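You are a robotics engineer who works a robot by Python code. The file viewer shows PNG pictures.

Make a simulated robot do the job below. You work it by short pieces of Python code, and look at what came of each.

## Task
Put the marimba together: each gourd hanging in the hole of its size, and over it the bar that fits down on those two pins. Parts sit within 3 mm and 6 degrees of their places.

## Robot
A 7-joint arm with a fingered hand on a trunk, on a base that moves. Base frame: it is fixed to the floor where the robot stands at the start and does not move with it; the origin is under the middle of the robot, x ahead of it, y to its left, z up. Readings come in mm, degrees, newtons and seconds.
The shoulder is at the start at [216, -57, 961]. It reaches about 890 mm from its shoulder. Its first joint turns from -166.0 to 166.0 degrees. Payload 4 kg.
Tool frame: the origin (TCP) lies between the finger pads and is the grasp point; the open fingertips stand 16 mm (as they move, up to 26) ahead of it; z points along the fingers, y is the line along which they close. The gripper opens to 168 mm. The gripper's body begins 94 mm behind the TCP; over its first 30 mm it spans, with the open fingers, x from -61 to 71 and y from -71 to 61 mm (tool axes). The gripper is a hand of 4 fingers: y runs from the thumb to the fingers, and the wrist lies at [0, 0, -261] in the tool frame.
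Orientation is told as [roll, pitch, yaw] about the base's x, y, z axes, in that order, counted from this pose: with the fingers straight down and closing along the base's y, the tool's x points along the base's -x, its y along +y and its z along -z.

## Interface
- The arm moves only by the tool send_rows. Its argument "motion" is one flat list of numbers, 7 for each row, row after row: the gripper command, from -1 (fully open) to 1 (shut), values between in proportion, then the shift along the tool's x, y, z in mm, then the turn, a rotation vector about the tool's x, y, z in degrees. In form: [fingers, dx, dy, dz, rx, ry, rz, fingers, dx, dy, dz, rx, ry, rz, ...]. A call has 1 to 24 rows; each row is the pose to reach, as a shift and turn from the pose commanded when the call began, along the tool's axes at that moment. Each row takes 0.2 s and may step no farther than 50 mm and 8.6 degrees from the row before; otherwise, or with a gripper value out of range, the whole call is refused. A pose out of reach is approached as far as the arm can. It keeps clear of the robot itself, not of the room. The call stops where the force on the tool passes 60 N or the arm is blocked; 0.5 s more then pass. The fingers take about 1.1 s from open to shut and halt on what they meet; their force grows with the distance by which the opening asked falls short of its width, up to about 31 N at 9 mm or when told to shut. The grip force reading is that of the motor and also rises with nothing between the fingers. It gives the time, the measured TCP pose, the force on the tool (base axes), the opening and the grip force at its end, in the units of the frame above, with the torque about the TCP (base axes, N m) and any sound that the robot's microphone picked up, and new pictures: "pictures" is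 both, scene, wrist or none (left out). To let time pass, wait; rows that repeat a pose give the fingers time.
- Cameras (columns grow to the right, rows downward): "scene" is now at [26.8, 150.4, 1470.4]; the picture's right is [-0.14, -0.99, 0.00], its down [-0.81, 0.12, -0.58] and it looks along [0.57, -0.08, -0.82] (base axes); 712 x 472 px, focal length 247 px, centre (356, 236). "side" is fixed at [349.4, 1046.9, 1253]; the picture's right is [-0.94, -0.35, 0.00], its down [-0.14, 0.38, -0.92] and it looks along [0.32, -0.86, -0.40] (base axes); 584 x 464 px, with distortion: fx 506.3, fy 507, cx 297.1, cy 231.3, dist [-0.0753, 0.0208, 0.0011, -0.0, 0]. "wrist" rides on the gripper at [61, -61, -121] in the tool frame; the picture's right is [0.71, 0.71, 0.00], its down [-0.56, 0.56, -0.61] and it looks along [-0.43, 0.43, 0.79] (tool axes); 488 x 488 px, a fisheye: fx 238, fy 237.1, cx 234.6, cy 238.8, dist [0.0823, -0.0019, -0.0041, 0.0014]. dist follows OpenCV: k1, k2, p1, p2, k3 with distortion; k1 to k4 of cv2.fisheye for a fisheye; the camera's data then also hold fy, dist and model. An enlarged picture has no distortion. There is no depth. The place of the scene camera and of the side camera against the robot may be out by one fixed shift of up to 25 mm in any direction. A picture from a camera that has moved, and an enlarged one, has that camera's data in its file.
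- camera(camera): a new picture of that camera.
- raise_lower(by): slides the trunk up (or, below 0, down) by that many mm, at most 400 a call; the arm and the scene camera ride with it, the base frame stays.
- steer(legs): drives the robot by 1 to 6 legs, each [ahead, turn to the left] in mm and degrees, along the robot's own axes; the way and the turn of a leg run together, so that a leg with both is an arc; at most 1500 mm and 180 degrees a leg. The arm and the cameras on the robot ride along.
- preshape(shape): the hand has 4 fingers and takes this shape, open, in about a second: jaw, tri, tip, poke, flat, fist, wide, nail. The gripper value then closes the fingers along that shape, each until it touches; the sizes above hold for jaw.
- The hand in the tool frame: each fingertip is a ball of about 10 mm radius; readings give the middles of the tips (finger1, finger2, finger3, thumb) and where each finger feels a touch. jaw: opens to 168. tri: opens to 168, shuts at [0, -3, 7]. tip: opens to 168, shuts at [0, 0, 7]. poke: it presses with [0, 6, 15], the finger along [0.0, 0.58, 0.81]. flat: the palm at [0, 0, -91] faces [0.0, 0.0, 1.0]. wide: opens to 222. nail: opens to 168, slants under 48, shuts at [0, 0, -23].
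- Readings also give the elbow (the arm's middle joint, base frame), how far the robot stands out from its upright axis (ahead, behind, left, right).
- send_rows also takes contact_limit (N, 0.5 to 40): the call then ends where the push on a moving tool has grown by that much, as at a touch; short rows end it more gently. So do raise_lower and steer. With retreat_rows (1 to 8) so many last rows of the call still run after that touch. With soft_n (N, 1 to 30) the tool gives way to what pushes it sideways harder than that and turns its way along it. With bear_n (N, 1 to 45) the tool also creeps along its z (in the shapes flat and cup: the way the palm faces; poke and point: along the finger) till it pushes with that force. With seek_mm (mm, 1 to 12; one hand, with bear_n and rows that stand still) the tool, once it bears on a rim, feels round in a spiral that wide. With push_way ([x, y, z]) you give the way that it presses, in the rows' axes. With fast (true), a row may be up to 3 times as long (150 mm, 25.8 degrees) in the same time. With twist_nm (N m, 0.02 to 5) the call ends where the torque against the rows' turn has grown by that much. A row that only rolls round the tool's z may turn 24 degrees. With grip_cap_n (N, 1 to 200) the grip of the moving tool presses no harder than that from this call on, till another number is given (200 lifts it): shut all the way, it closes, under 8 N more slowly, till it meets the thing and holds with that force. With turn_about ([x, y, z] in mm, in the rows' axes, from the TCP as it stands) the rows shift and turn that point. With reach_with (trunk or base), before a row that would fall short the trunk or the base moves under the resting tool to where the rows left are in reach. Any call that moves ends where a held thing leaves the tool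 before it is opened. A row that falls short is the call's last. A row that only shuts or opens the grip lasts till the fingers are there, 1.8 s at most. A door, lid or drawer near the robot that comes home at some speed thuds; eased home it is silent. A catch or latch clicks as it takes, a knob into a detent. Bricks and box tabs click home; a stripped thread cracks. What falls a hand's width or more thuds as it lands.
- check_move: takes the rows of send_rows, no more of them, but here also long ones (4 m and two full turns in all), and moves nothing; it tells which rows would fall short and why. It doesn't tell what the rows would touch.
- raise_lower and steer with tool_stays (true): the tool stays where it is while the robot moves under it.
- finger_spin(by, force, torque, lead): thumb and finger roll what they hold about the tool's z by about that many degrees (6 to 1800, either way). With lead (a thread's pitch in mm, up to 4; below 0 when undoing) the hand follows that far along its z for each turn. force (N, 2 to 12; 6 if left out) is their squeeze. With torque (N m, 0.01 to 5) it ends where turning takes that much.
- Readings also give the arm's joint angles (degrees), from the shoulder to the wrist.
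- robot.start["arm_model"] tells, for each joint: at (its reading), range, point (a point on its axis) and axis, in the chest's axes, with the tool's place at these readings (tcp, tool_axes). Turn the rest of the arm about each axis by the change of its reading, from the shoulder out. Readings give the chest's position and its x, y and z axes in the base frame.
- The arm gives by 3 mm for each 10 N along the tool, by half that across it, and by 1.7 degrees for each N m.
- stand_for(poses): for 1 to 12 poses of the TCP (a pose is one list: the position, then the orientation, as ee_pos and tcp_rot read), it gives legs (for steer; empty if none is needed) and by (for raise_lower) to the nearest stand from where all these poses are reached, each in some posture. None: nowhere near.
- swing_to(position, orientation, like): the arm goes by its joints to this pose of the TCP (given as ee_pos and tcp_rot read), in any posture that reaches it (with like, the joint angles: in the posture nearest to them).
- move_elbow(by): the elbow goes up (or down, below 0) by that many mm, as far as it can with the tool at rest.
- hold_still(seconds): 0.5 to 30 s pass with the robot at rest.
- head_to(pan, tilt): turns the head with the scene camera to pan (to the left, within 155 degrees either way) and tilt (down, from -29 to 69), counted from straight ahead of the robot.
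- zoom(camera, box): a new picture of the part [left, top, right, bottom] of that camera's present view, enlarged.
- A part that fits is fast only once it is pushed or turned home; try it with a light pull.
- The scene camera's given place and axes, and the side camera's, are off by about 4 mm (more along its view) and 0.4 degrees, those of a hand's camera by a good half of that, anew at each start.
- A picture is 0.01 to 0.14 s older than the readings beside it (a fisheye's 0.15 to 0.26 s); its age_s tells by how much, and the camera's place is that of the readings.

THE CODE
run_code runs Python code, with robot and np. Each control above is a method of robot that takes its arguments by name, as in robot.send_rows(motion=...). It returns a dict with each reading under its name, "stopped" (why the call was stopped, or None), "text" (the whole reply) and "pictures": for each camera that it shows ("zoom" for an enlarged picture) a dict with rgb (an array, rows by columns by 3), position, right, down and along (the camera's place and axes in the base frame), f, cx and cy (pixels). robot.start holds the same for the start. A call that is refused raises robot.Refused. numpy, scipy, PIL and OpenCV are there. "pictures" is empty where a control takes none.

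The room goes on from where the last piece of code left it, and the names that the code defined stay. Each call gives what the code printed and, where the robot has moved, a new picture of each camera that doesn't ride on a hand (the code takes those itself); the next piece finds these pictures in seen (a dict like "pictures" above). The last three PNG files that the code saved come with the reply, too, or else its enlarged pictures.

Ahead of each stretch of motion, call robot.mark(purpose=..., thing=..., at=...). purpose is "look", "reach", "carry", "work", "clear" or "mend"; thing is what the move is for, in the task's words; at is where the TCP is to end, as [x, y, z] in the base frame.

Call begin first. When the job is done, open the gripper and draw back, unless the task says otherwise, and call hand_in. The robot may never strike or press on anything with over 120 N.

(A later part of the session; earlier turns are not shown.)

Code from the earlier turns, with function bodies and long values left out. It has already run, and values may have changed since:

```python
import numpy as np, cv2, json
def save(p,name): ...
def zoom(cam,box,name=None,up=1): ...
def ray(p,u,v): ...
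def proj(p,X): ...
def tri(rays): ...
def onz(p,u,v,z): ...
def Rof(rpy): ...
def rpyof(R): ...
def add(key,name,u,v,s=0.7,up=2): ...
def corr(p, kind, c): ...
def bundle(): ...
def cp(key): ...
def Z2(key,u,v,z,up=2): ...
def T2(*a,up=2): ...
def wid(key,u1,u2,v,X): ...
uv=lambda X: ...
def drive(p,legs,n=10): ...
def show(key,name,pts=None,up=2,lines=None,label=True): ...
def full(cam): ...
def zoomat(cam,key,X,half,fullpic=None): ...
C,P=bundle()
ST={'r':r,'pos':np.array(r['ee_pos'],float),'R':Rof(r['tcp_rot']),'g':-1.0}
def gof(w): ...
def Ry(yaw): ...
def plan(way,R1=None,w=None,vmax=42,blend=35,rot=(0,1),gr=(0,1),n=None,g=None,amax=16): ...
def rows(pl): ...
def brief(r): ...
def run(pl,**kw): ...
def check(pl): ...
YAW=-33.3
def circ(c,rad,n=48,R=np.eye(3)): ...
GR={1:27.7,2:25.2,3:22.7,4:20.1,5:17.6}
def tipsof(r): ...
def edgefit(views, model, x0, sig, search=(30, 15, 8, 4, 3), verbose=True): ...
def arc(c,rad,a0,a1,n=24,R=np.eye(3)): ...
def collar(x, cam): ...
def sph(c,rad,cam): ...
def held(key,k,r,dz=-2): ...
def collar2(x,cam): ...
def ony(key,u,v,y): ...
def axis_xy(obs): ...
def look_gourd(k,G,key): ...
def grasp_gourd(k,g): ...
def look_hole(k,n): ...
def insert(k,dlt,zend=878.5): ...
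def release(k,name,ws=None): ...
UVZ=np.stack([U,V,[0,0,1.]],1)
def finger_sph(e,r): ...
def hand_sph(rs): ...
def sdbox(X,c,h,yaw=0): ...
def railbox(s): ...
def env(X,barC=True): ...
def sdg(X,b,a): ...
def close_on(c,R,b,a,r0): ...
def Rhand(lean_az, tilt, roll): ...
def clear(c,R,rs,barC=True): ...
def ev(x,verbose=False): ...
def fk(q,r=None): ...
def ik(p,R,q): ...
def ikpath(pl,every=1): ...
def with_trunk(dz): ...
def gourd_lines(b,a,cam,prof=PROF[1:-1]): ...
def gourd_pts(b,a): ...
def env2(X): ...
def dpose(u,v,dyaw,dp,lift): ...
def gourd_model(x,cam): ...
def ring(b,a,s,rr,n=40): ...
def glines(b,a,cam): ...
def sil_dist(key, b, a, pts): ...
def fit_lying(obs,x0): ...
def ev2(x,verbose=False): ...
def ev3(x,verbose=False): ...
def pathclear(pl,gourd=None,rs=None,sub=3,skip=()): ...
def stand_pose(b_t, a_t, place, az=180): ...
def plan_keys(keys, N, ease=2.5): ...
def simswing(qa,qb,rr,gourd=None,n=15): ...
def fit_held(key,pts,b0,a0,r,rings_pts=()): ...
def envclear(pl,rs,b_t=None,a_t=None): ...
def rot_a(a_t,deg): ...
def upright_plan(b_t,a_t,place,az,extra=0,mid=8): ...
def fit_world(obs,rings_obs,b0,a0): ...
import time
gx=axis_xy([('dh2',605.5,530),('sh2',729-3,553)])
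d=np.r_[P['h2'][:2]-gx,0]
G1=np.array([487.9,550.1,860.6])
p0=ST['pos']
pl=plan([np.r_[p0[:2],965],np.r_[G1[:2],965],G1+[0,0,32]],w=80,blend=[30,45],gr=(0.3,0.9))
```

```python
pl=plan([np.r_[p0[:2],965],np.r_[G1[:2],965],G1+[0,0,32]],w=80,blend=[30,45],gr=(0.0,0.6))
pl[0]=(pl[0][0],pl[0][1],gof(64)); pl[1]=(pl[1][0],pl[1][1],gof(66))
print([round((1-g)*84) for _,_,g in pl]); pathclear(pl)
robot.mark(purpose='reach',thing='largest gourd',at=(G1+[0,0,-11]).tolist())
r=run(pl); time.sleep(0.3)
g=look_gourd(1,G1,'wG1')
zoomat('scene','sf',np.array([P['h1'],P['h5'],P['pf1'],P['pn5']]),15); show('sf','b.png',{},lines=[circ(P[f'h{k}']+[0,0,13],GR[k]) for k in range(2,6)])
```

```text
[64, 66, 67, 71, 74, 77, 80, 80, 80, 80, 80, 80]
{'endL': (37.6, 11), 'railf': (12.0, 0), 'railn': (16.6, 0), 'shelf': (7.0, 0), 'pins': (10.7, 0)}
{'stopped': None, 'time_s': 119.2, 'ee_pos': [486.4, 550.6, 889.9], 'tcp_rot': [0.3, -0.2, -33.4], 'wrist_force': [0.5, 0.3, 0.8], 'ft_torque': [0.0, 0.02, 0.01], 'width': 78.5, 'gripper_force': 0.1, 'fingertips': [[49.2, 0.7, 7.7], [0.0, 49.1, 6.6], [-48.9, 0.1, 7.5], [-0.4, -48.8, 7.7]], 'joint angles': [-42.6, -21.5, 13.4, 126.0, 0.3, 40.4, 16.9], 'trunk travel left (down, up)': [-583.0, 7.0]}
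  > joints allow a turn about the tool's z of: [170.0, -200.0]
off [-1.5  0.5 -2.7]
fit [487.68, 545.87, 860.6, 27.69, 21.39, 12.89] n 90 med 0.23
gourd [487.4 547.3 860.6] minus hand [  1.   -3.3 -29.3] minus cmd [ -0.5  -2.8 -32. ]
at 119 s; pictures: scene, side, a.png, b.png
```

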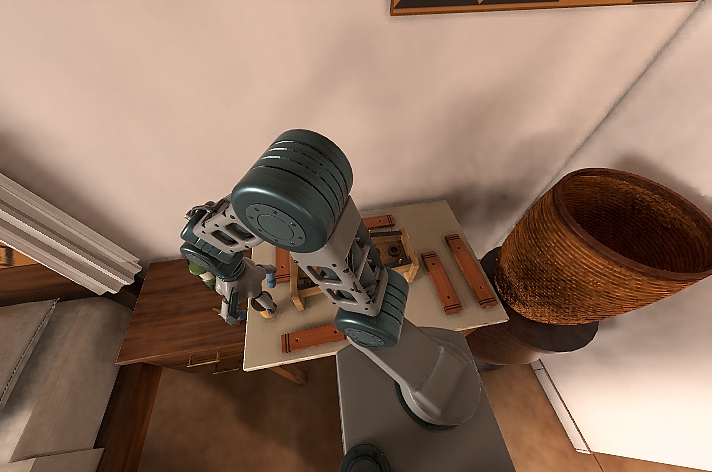

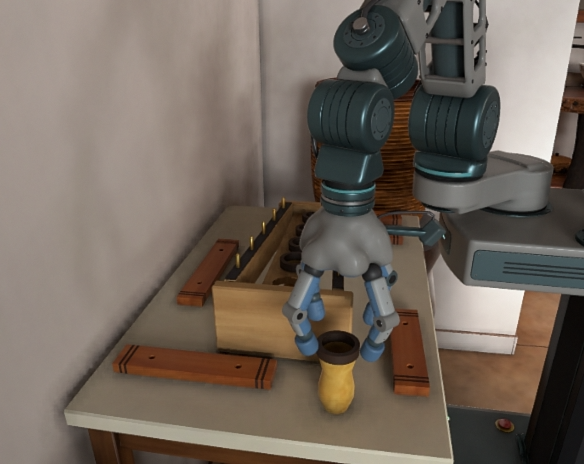

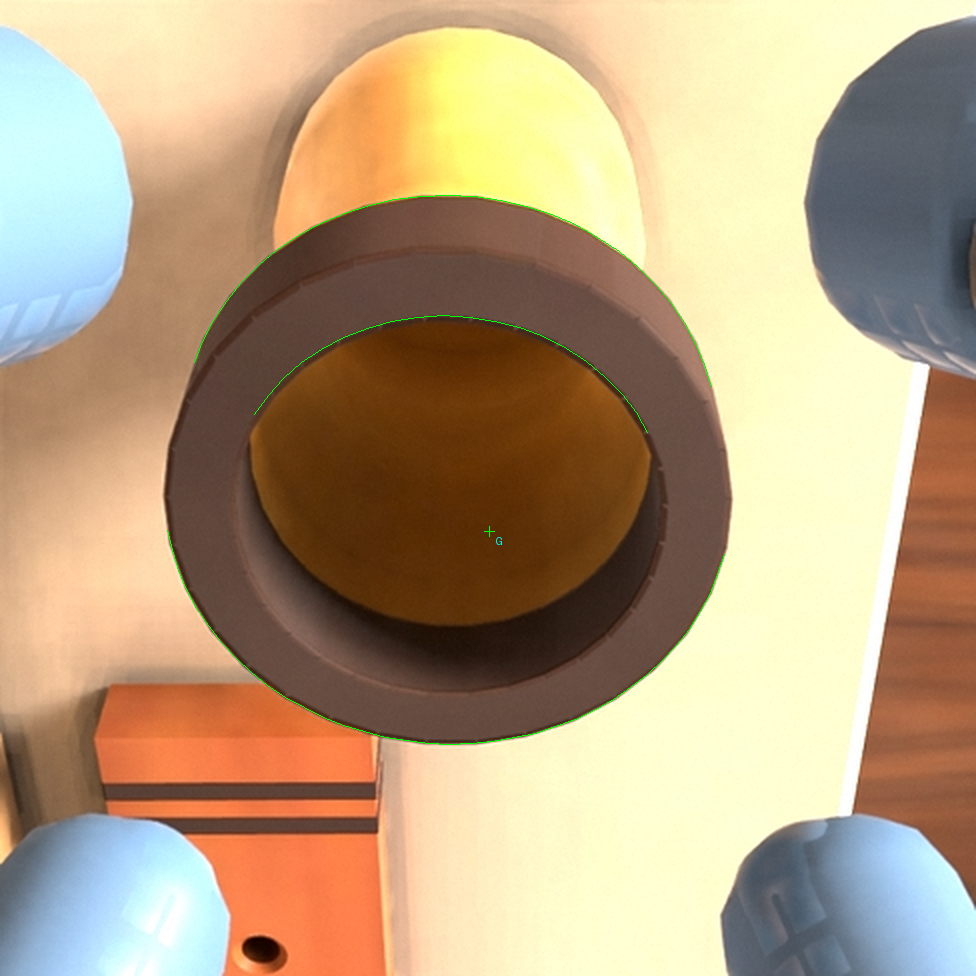

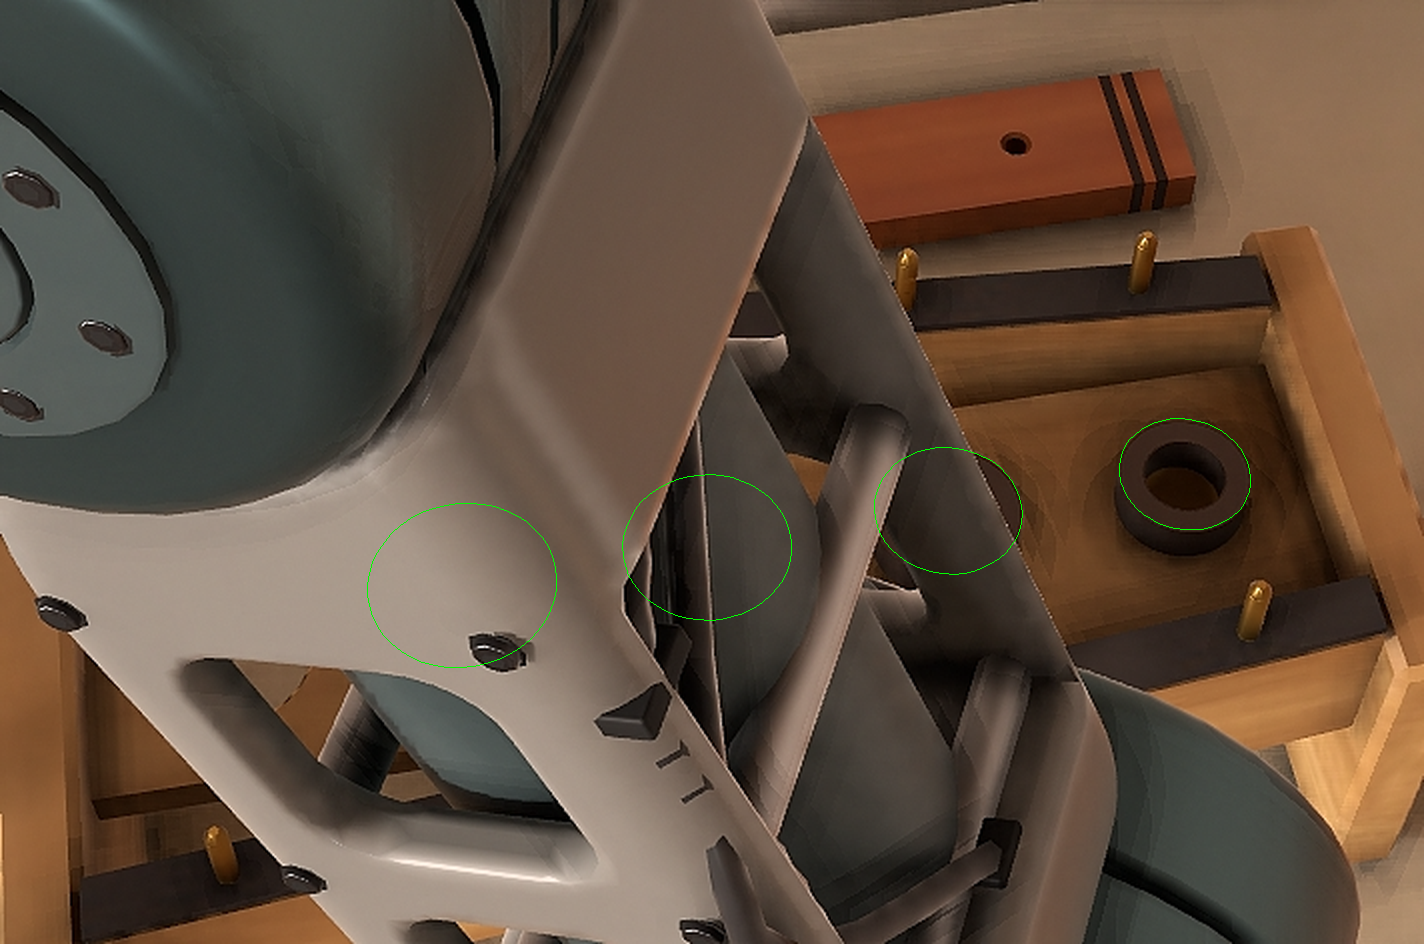

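```python
tg=g+[-.5,-.7,-11]
pathclear(plan([tg],vmax=20,amax=9))
H=P['h1']
for z in (878,882,886,890,894,898):
    for rr in (30.5,36,39,42):
        Pp,s=hand_sph([rr]*4); X=(np.r_[H[:2],z]+Pp@Ry(YAW).T)@UVZ
        print(z,rr,{k:round(float((v-s).min()),1) for k,v in env2(X).items() if (v-s).min()<9},end=' ; ')
    print()
```

```text
{'endL': (20.5, 4)}
878 30.5 {'endL': -4.7, 'shelf': 3.5} ; 878 36 {'endL': -6.8, 'shelf': 3.5} ; 878 39 {'endL': -8.3, 'shelf': 3.5} ; 878 42 {'endL': -10.3, 'shelf': 3.5} ; 
882 30.5 {'endL': -2.2, 'shelf': 7.5} ; 882 36 {'endL': -5.5, 'shelf': 7.5} ; 882 39 {'endL': -7.1, 'shelf': 7.5} ; 882 42 {'endL': -8.1, 'shelf': 7.5} ; 
886 30.5 {'endL': -0.3} ; 886 36 {'endL': -2.8} ; 886 39 {'endL': -4.3} ; 886 42 {'endL': -6.4} ; 
890 30.5 {'endL': 2.5} ; 890 36 {'endL': -0.8} ; 890 39 {'endL': -2.5} ; 890 42 {'endL': -3.9} ; 
894 30.5 {'endL': 4.7} ; 894 36 {'endL': 1.9} ; 894 39 {'endL': 0.6} ; 894 42 {'endL': -0.4} ; 
898 30.5 {'endL': 7.4} ; 898 36 {'endL': 5.1} ; 898 39 {'endL': 4.1} ; 898 42 {'endL': 3.5} ;
at 119 s; pictures: none, as the robot has not moved
```

```python
r,ok=grasp_gourd(1,g)
H=P['h1']; hov=np.r_[H[:2]+[-0.5,-2.5],857.5+91+13]
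if ok:
    robot.mark(purpose='carry',thing='largest gourd',at=[float(hov[0]),float(hov[1]),892.])
    p0=ST['pos']
    pl=plan([np.r_[p0[:2],1022],np.r_[hov[:2],1022],hov],blend=[45,40],vmax=38,amax=12)
    check(pl)
    envclear(pl,[30.5]*4,np.array([0,0,91.]),np.array([0,0,-1.]))
zoomat('side','db',np.array([G1,G1-[0,0,95]]),30); show('db','b.png',{'G':G1})
```

```text
{'stopped': None, 'time_s': 122.1, 'ee_pos': [486.1, 545.9, 848.5], 'tcp_rot': [0.4, -0.1, -33.4], 'wrist_force': [0.5, -0.1, -0.1], 'ft_torque': [0.01, -0.03, 0.0], 'width': 41.3, 'gripper_force': 10.1, 'fingertips': [[30.2, 0.1, 7.4], [-0.7, 32.0, 6.2], [-33.5, 0.0, 7.3], [0.2, -30.1, 6.4]], 'joint angles': [-42.3, -21.6, 20.1, 127.8, 0.2, 31.9, 16.8], 'trunk travel left (down, up)': [-583.0, 7.0]}
  > touch: [[23.1, -1.0, 4.7], [0.3, 25.9, 3.1], [-26.6, 0.9, 3.6], [0.7, -24.3, 3.5]]
  > joints allow a turn about the tool's z of: [170.0, -200.0]
off [-0.8 -0.7 -1.1]
grasp ok True
14 rows every row is in reach
fingertips at the last pose, as now bent (base frame): [[580.0, 442.0, 953.0], [623.0, 452.0, 953.0], [633.0, 407.0, 953.0], [589.0, 400.0, 953.0]]
0 [584.1 441.3 856.3] [-42, -22, 19, 128, 0, 34, 17] 0.0 {} {'table': 8}
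1 [584.1 441.3 874.1] [-42, -22, 16, 127, 0, 37, 17] 0.0 {} {'table': 25}
2 [584.1 441.3 903.1] [-42, -22, 11, 126, 0, 43, 17] 0.0 {} {}
3 [584.1 441.3 938.5] [-42, -22, 6, 124, 0, 50, 17] 0.0 {} {}
4 [584.1 441.3 973.8] [-42, -22, 2, 120, 0, 57, 17] 0.0 {} {}
5 [ 588.7  434.3 1007.4] [-42, -21, -1, 117, 0, 64, 16] 0.0 {} {}
6 [ 605.8  408.4 1021.8] [-38, -21, -4, 118, 0, 67, 12] 0.0 {} {}
7 [ 625.3  378.9 1022. ] [-34, -20, -6, 120, 0, 67, 8] 0.0 {} {}
8 [ 644.8  349.5 1022. ] [-30, -20, -8, 121, 0, 67, 3] 0.0 {} {}
9 [ 664.3  320.1 1020.4] [-26, -19, -8, 122, 0, 66, -2] 0.0 {} {}
10 [ 676.8  301.2 1001.5] [-23, -19, -7, 125, 0, 62, -5] 0.0 {} {'endL': 39}
11 [677.5 300.1 979.3] [-23, -19, -5, 128, 0, 58, -5] 0.0 {} {'endL': 25, 'shelf': 31}
12 [677.5 300.1 966. ] [-23, -19, -4, 129, 0, 55, -5] 0.0 {} {'endL': 20, 'shelf': 17}
13 [677.5 300.1 961.5] [-23, -19, -3, 129, 0, 54, -5] 0.0 {} {'endL': 19, 'shelf': 13}
at 122 s; pictures: scene, side, b.png
```

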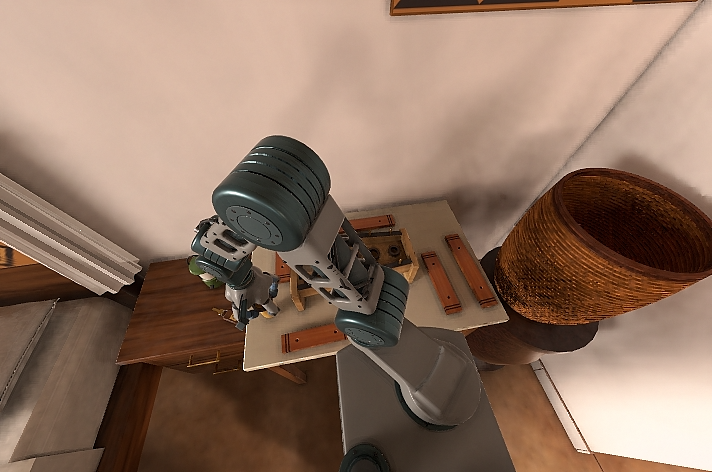

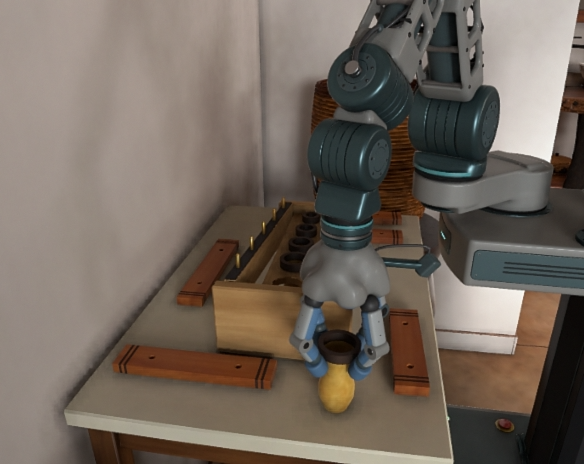

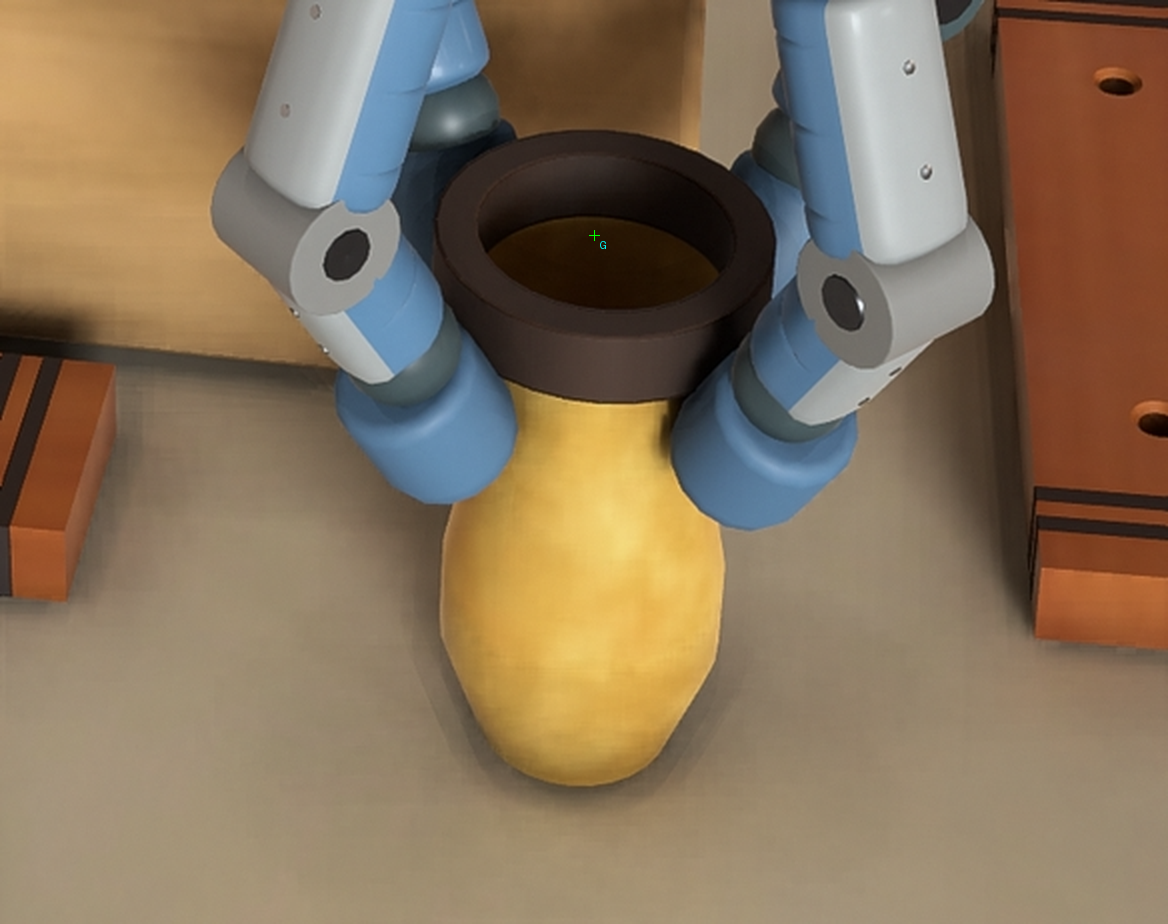

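```python
r=run(pl); time.sleep(0.3)
look_hole(1,'h1')
```

```text
{'stopped': None, 'time_s': 125.4, 'ee_pos': [603.8, 426.5, 960.3], 'tcp_rot': [0.4, -0.1, -33.4], 'wrist_force': [0.4, 0.7, -1.3], 'ft_torque': [0.01, -0.01, 0.01], 'width': 41.3, 'gripper_force': 9.9, 'fingertips': [[28.9, -0.8, 5.5], [-0.3, 30.7, 6.9], [-30.8, 0.1, 7.1], [0.1, -27.6, 6.4]], 'joint angles': [-23.2, -19.2, -3.2, 129.7, 0.2, 53.2, -4.7], 'trunk travel left (down, up)': [-583.0, 7.0]}
  > touch: [[22.3, -1.1, 5.8], [-1.2, 25.5, 4.6], [-25.4, 1.2, 5.5], [0.2, -22.1, 4.7]]
  > joints allow a turn about the tool's z of: [200.0, -180.0]
off [-2.3  0.2 -1.2]
at 125 s; pictures: scene, side, a.png, b.png, c.png
```

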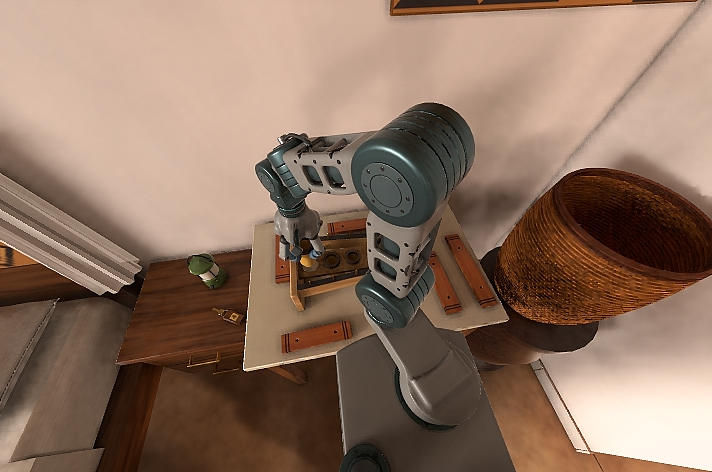

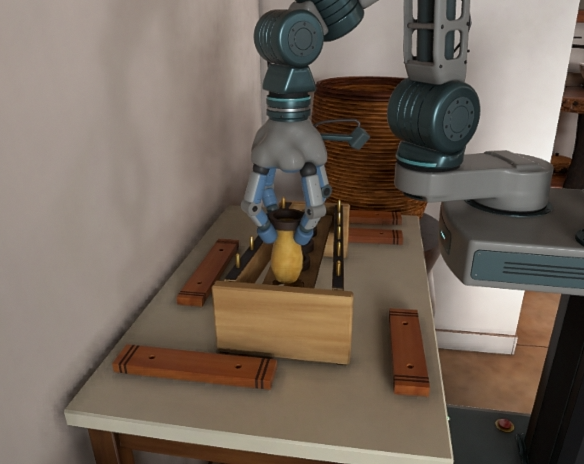

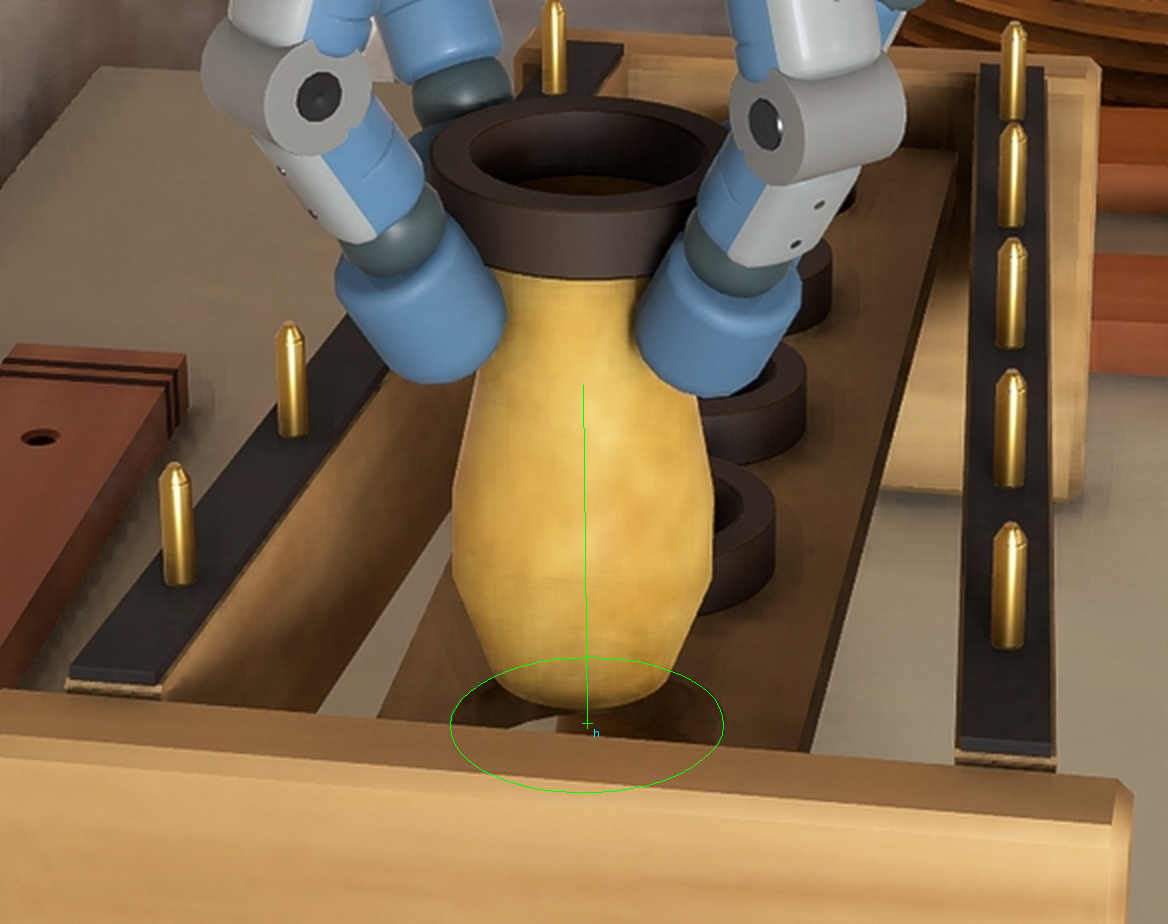

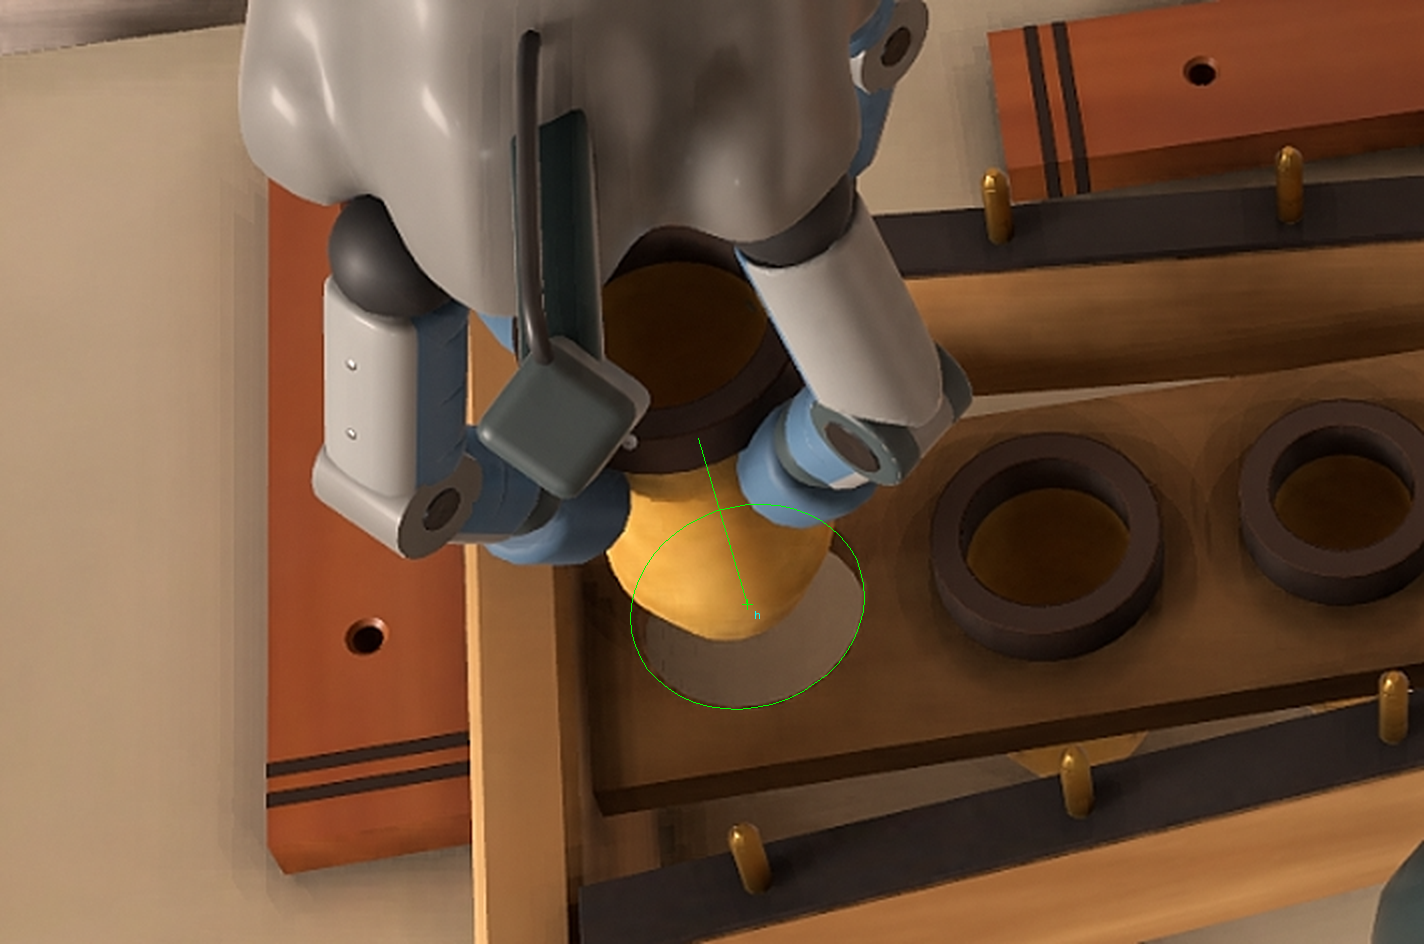

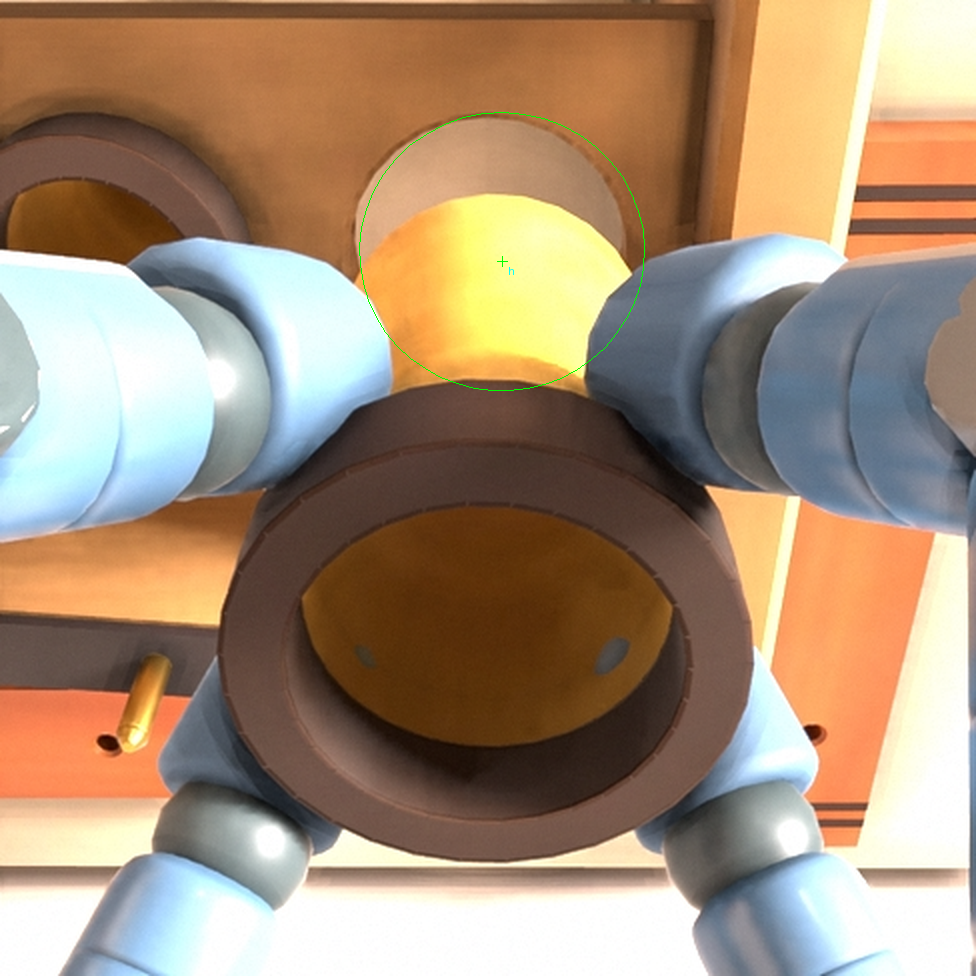

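```python
gx=axis_xy([('dh1',583,540),('sh1',720,537)]); d=np.r_[P['h1'][:2]-gx,0]; print(gx,d,UVZ.T@d)
r=insert(1,d,zend=891)
time.sleep(0.3)
look_hole(1,'h1b')
```

```text
[606.4 430.4] [ 0.2 -1.6  0. ] [-0.1 -1.6  0. ]
{'stopped': None, 'time_s': 128.9, 'ee_pos': [605.1, 422.8, 889.7], 'tcp_rot': [0.4, -0.1, -33.4], 'wrist_force': [-0.3, -0.1, 0.5], 'ft_torque': [0.04, 0.01, -0.01], 'width': 41.1, 'gripper_force': 10.0, 'fingertips': [[28.9, -0.8, 5.5], [-0.3, 30.7, 6.9], [-30.8, 0.1, 7.1], [0.1, -27.6, 6.4]], 'joint angles': [-22.9, -19.2, 6.7, 135.5, 0.1, 37.6, -5.0], 'trunk travel left (down, up)': [-583.0, 7.0]}
  > touch: [[21.8, -1.0, 5.9], [-1.6, 25.3, 5.7], [-25.0, 0.6, 6.1], [0.4, -21.4, 5.2]]
  > joints allow a turn about the tool's z of: [200.0, -180.0]
off [-1.2 -1.9 -1.3]
at 129 s; pictures: scene, side, a.png, b.png, c.png
```

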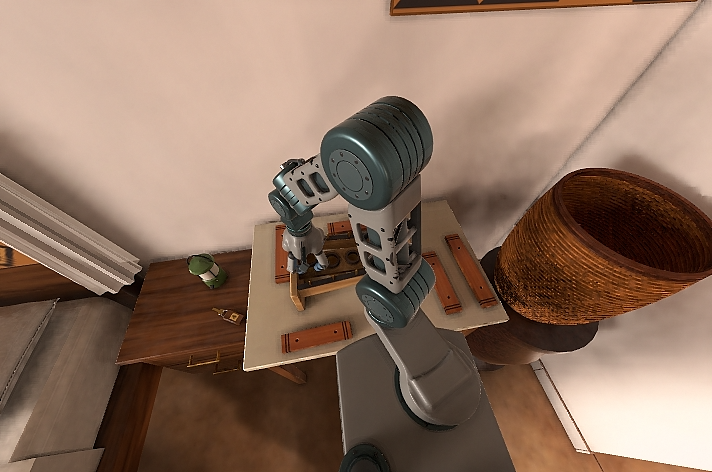

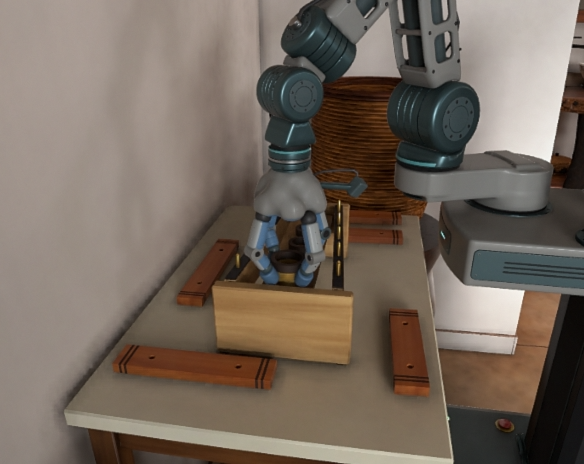

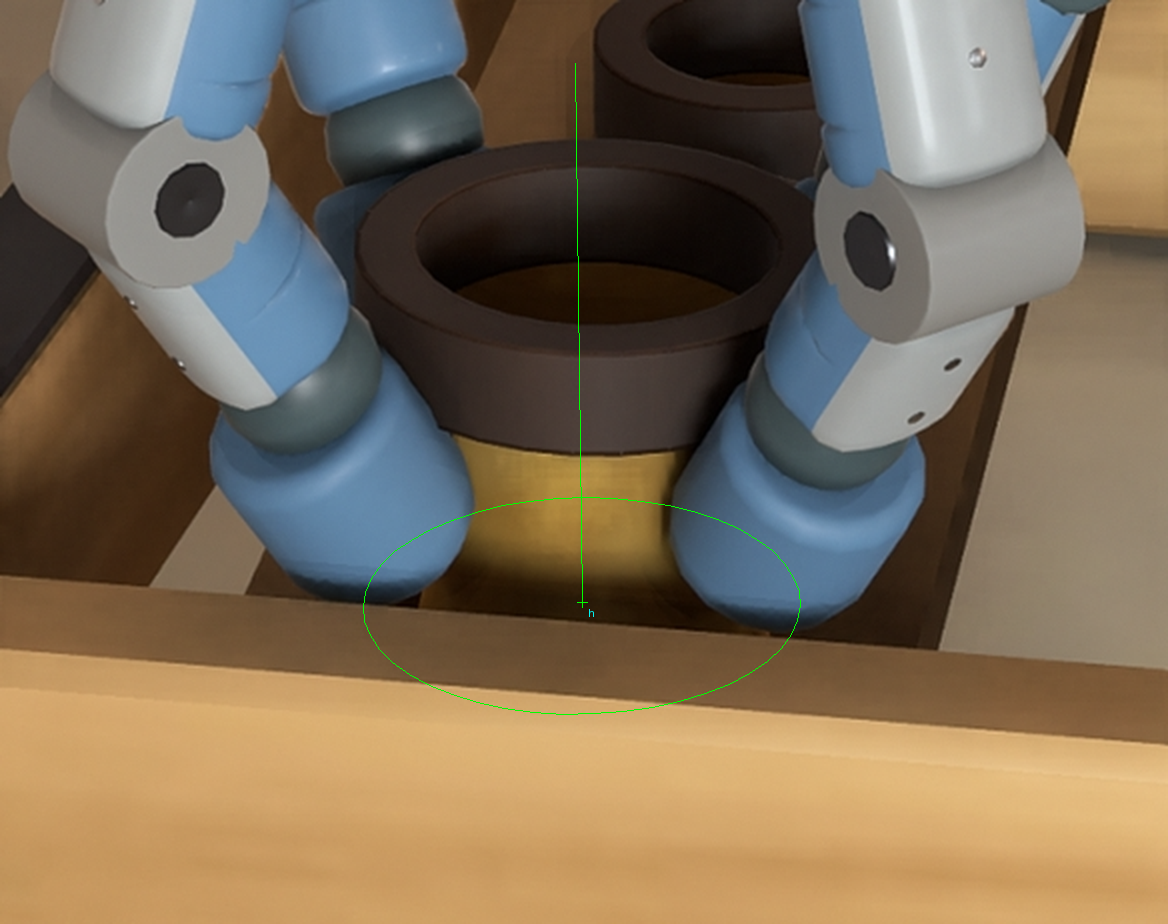

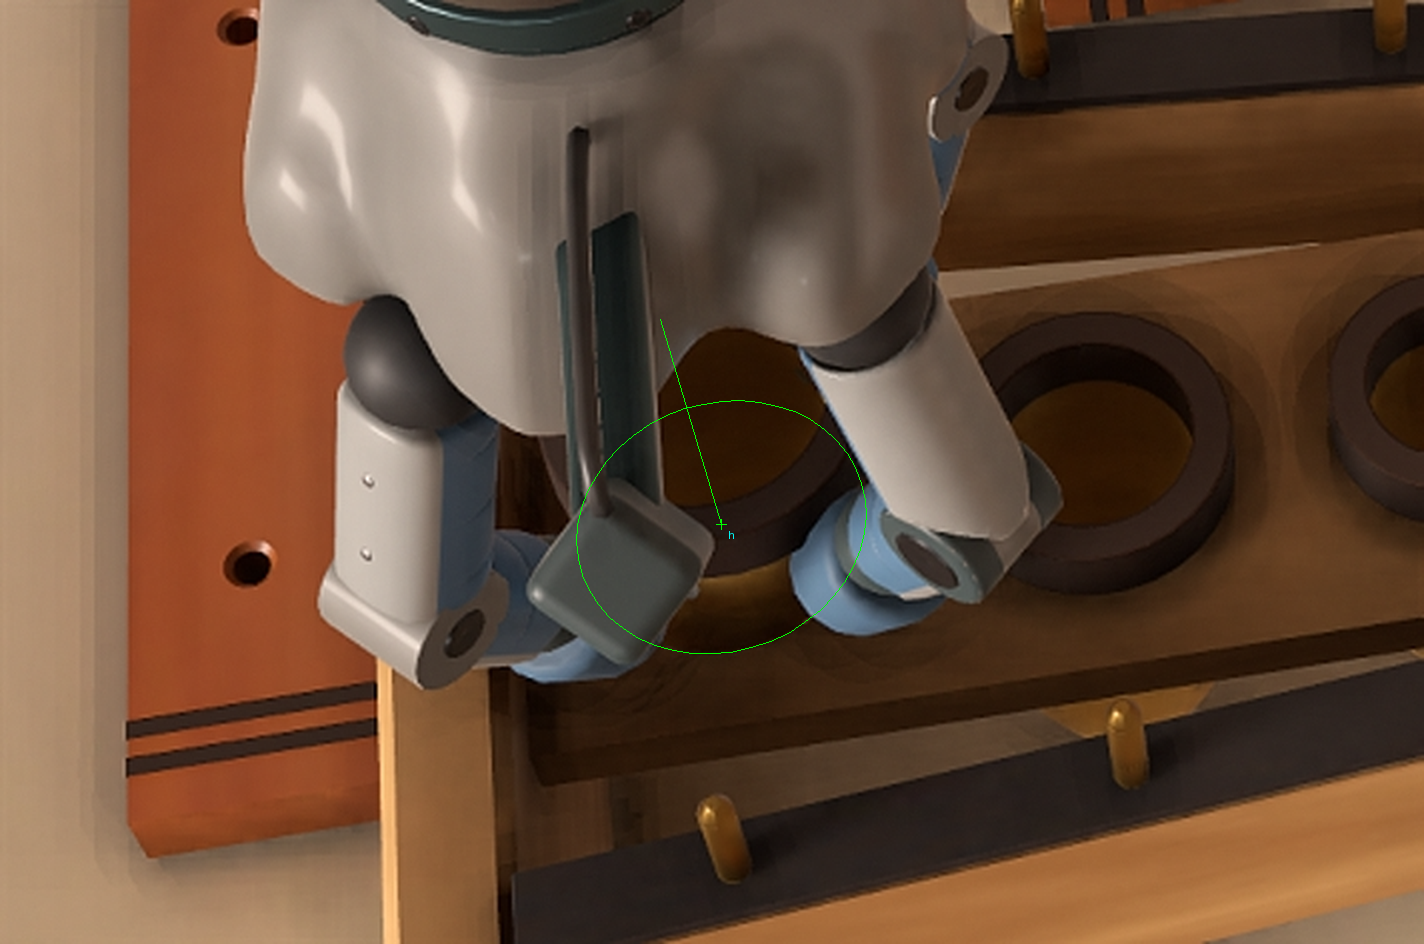

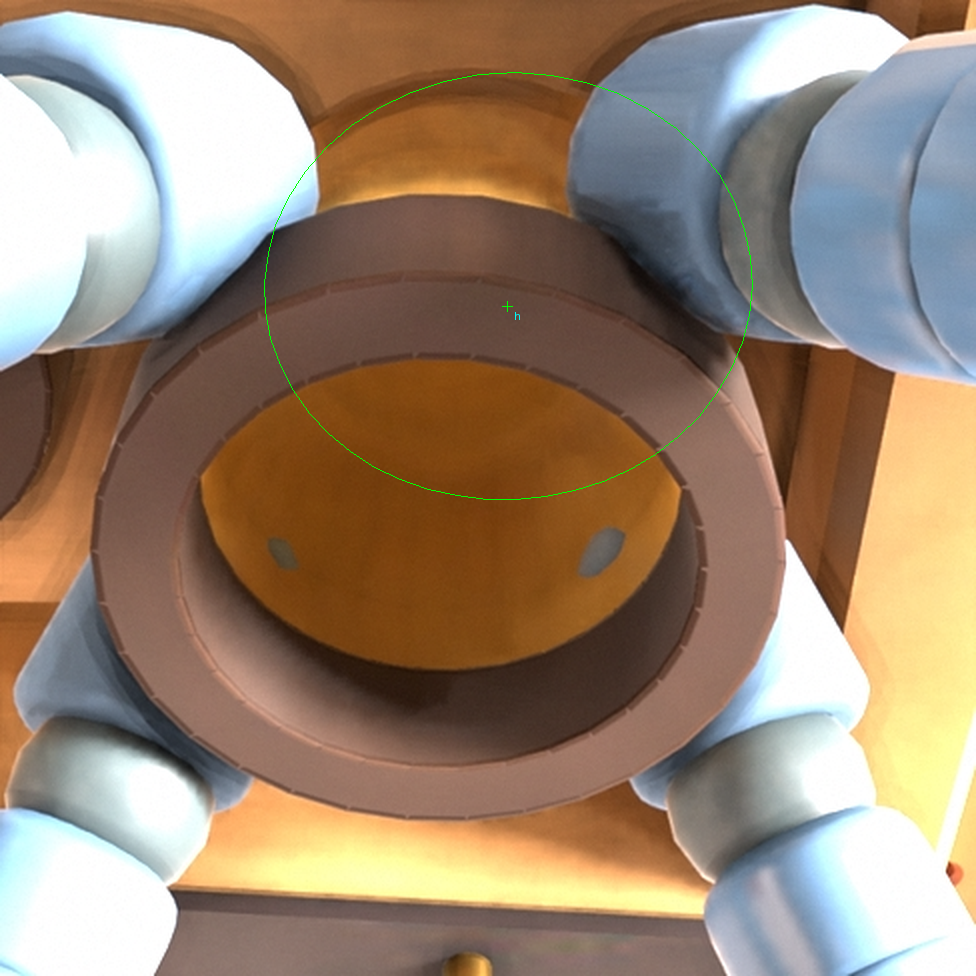

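```python
robot.mark(purpose='clear',thing='largest gourd',at=(ST['pos']+[0,0,70]).tolist())
p0=ST['pos'].copy()
r=run([(p0,ST['R'],gof(48)),(p0+[0,0,1],ST['R'],gof(55)),(p0+[0,0,3],ST['R'],gof(63))])
time.sleep(0.3)
zoomat('side','dh1c',np.array([P['h1'],ST['pos']]),25); show('dh1c','a.png',{'h':P['h1']},lines=[circ(P['h1']+[0,0,13],GR[1])])
zoomat('wrist','wh1c',np.array([P['h1'],ST['pos']]),50); show('wh1c','b.png',{'h':P['h1']},lines=[circ(P['h1']+[0,0,13],GR[1])])
print(r['text'])
```

```text
{'stopped': None, 'time_s': 130.4, 'ee_pos': [605.2, 423.5, 893.9], 'tcp_rot': [0.4, -0.1, -33.4], 'wrist_force': [-1.2, 0.7, -0.3], 'ft_torque': [0.0, -0.02, 0.05], 'width': 63.4, 'gripper_force': 0.1, 'fingertips': [[40.8, -0.4, 6.8], [-0.5, 41.3, 6.0], [-41.4, 0.8, 6.4], [0.0, -40.8, 6.9]], 'joint angles': [-22.9, -19.2, 6.2, 135.3, 0.1, 38.3, -5.0], 'trunk travel left (down, up)': [-583.0, 7.0]}
  > joints allow a turn about the tool's z of: [200.0, -180.0]
off [-1.1 -1.2 -0.1]
time_s: 130.4
ee_pos: [605.2, 423.5, 893.9]
tcp_rot: [0.4, -0.1, -33.4]
wrist_force: [-1.2, 0.7, -0.3]
ft_torque: [0.0, -0.02, 0.05]
width: 63.4
gripper_force: 0.1
shape: jaw
fingertips: [[40.8, -0.4, 6.8], [-0.5, 41.3, 6.0], [-41.4, 0.8, 6.4], [0.0, -40.8, 6.9]]
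joint angles: [-22.9, -19.2, 6.2, 135.3, 0.1, 38.3, -5.0]
elbow: [473.7, 259.8, 1355.5]
joints allow a turn about the tool's z of: [200.0, -180.0]
trunk travel left (down, up): [-583.0, 7.0]
robot x, y, heading: [241.0, 116.2, 9.7]
stands out: [484.0, 259.0, 316.0, 267.0]
chest position: [238.2, 110.9, 1099.0]
chest axes: [[0.9856, 0.1691, 0.0001], [-0.1691, 0.9856, -0.0001], [-0.0001, 0.0001, 1.0]]
head pan, tilt: [-8.3, 54.6]
at 130 s; pictures: scene, side, a.png, b.png
```

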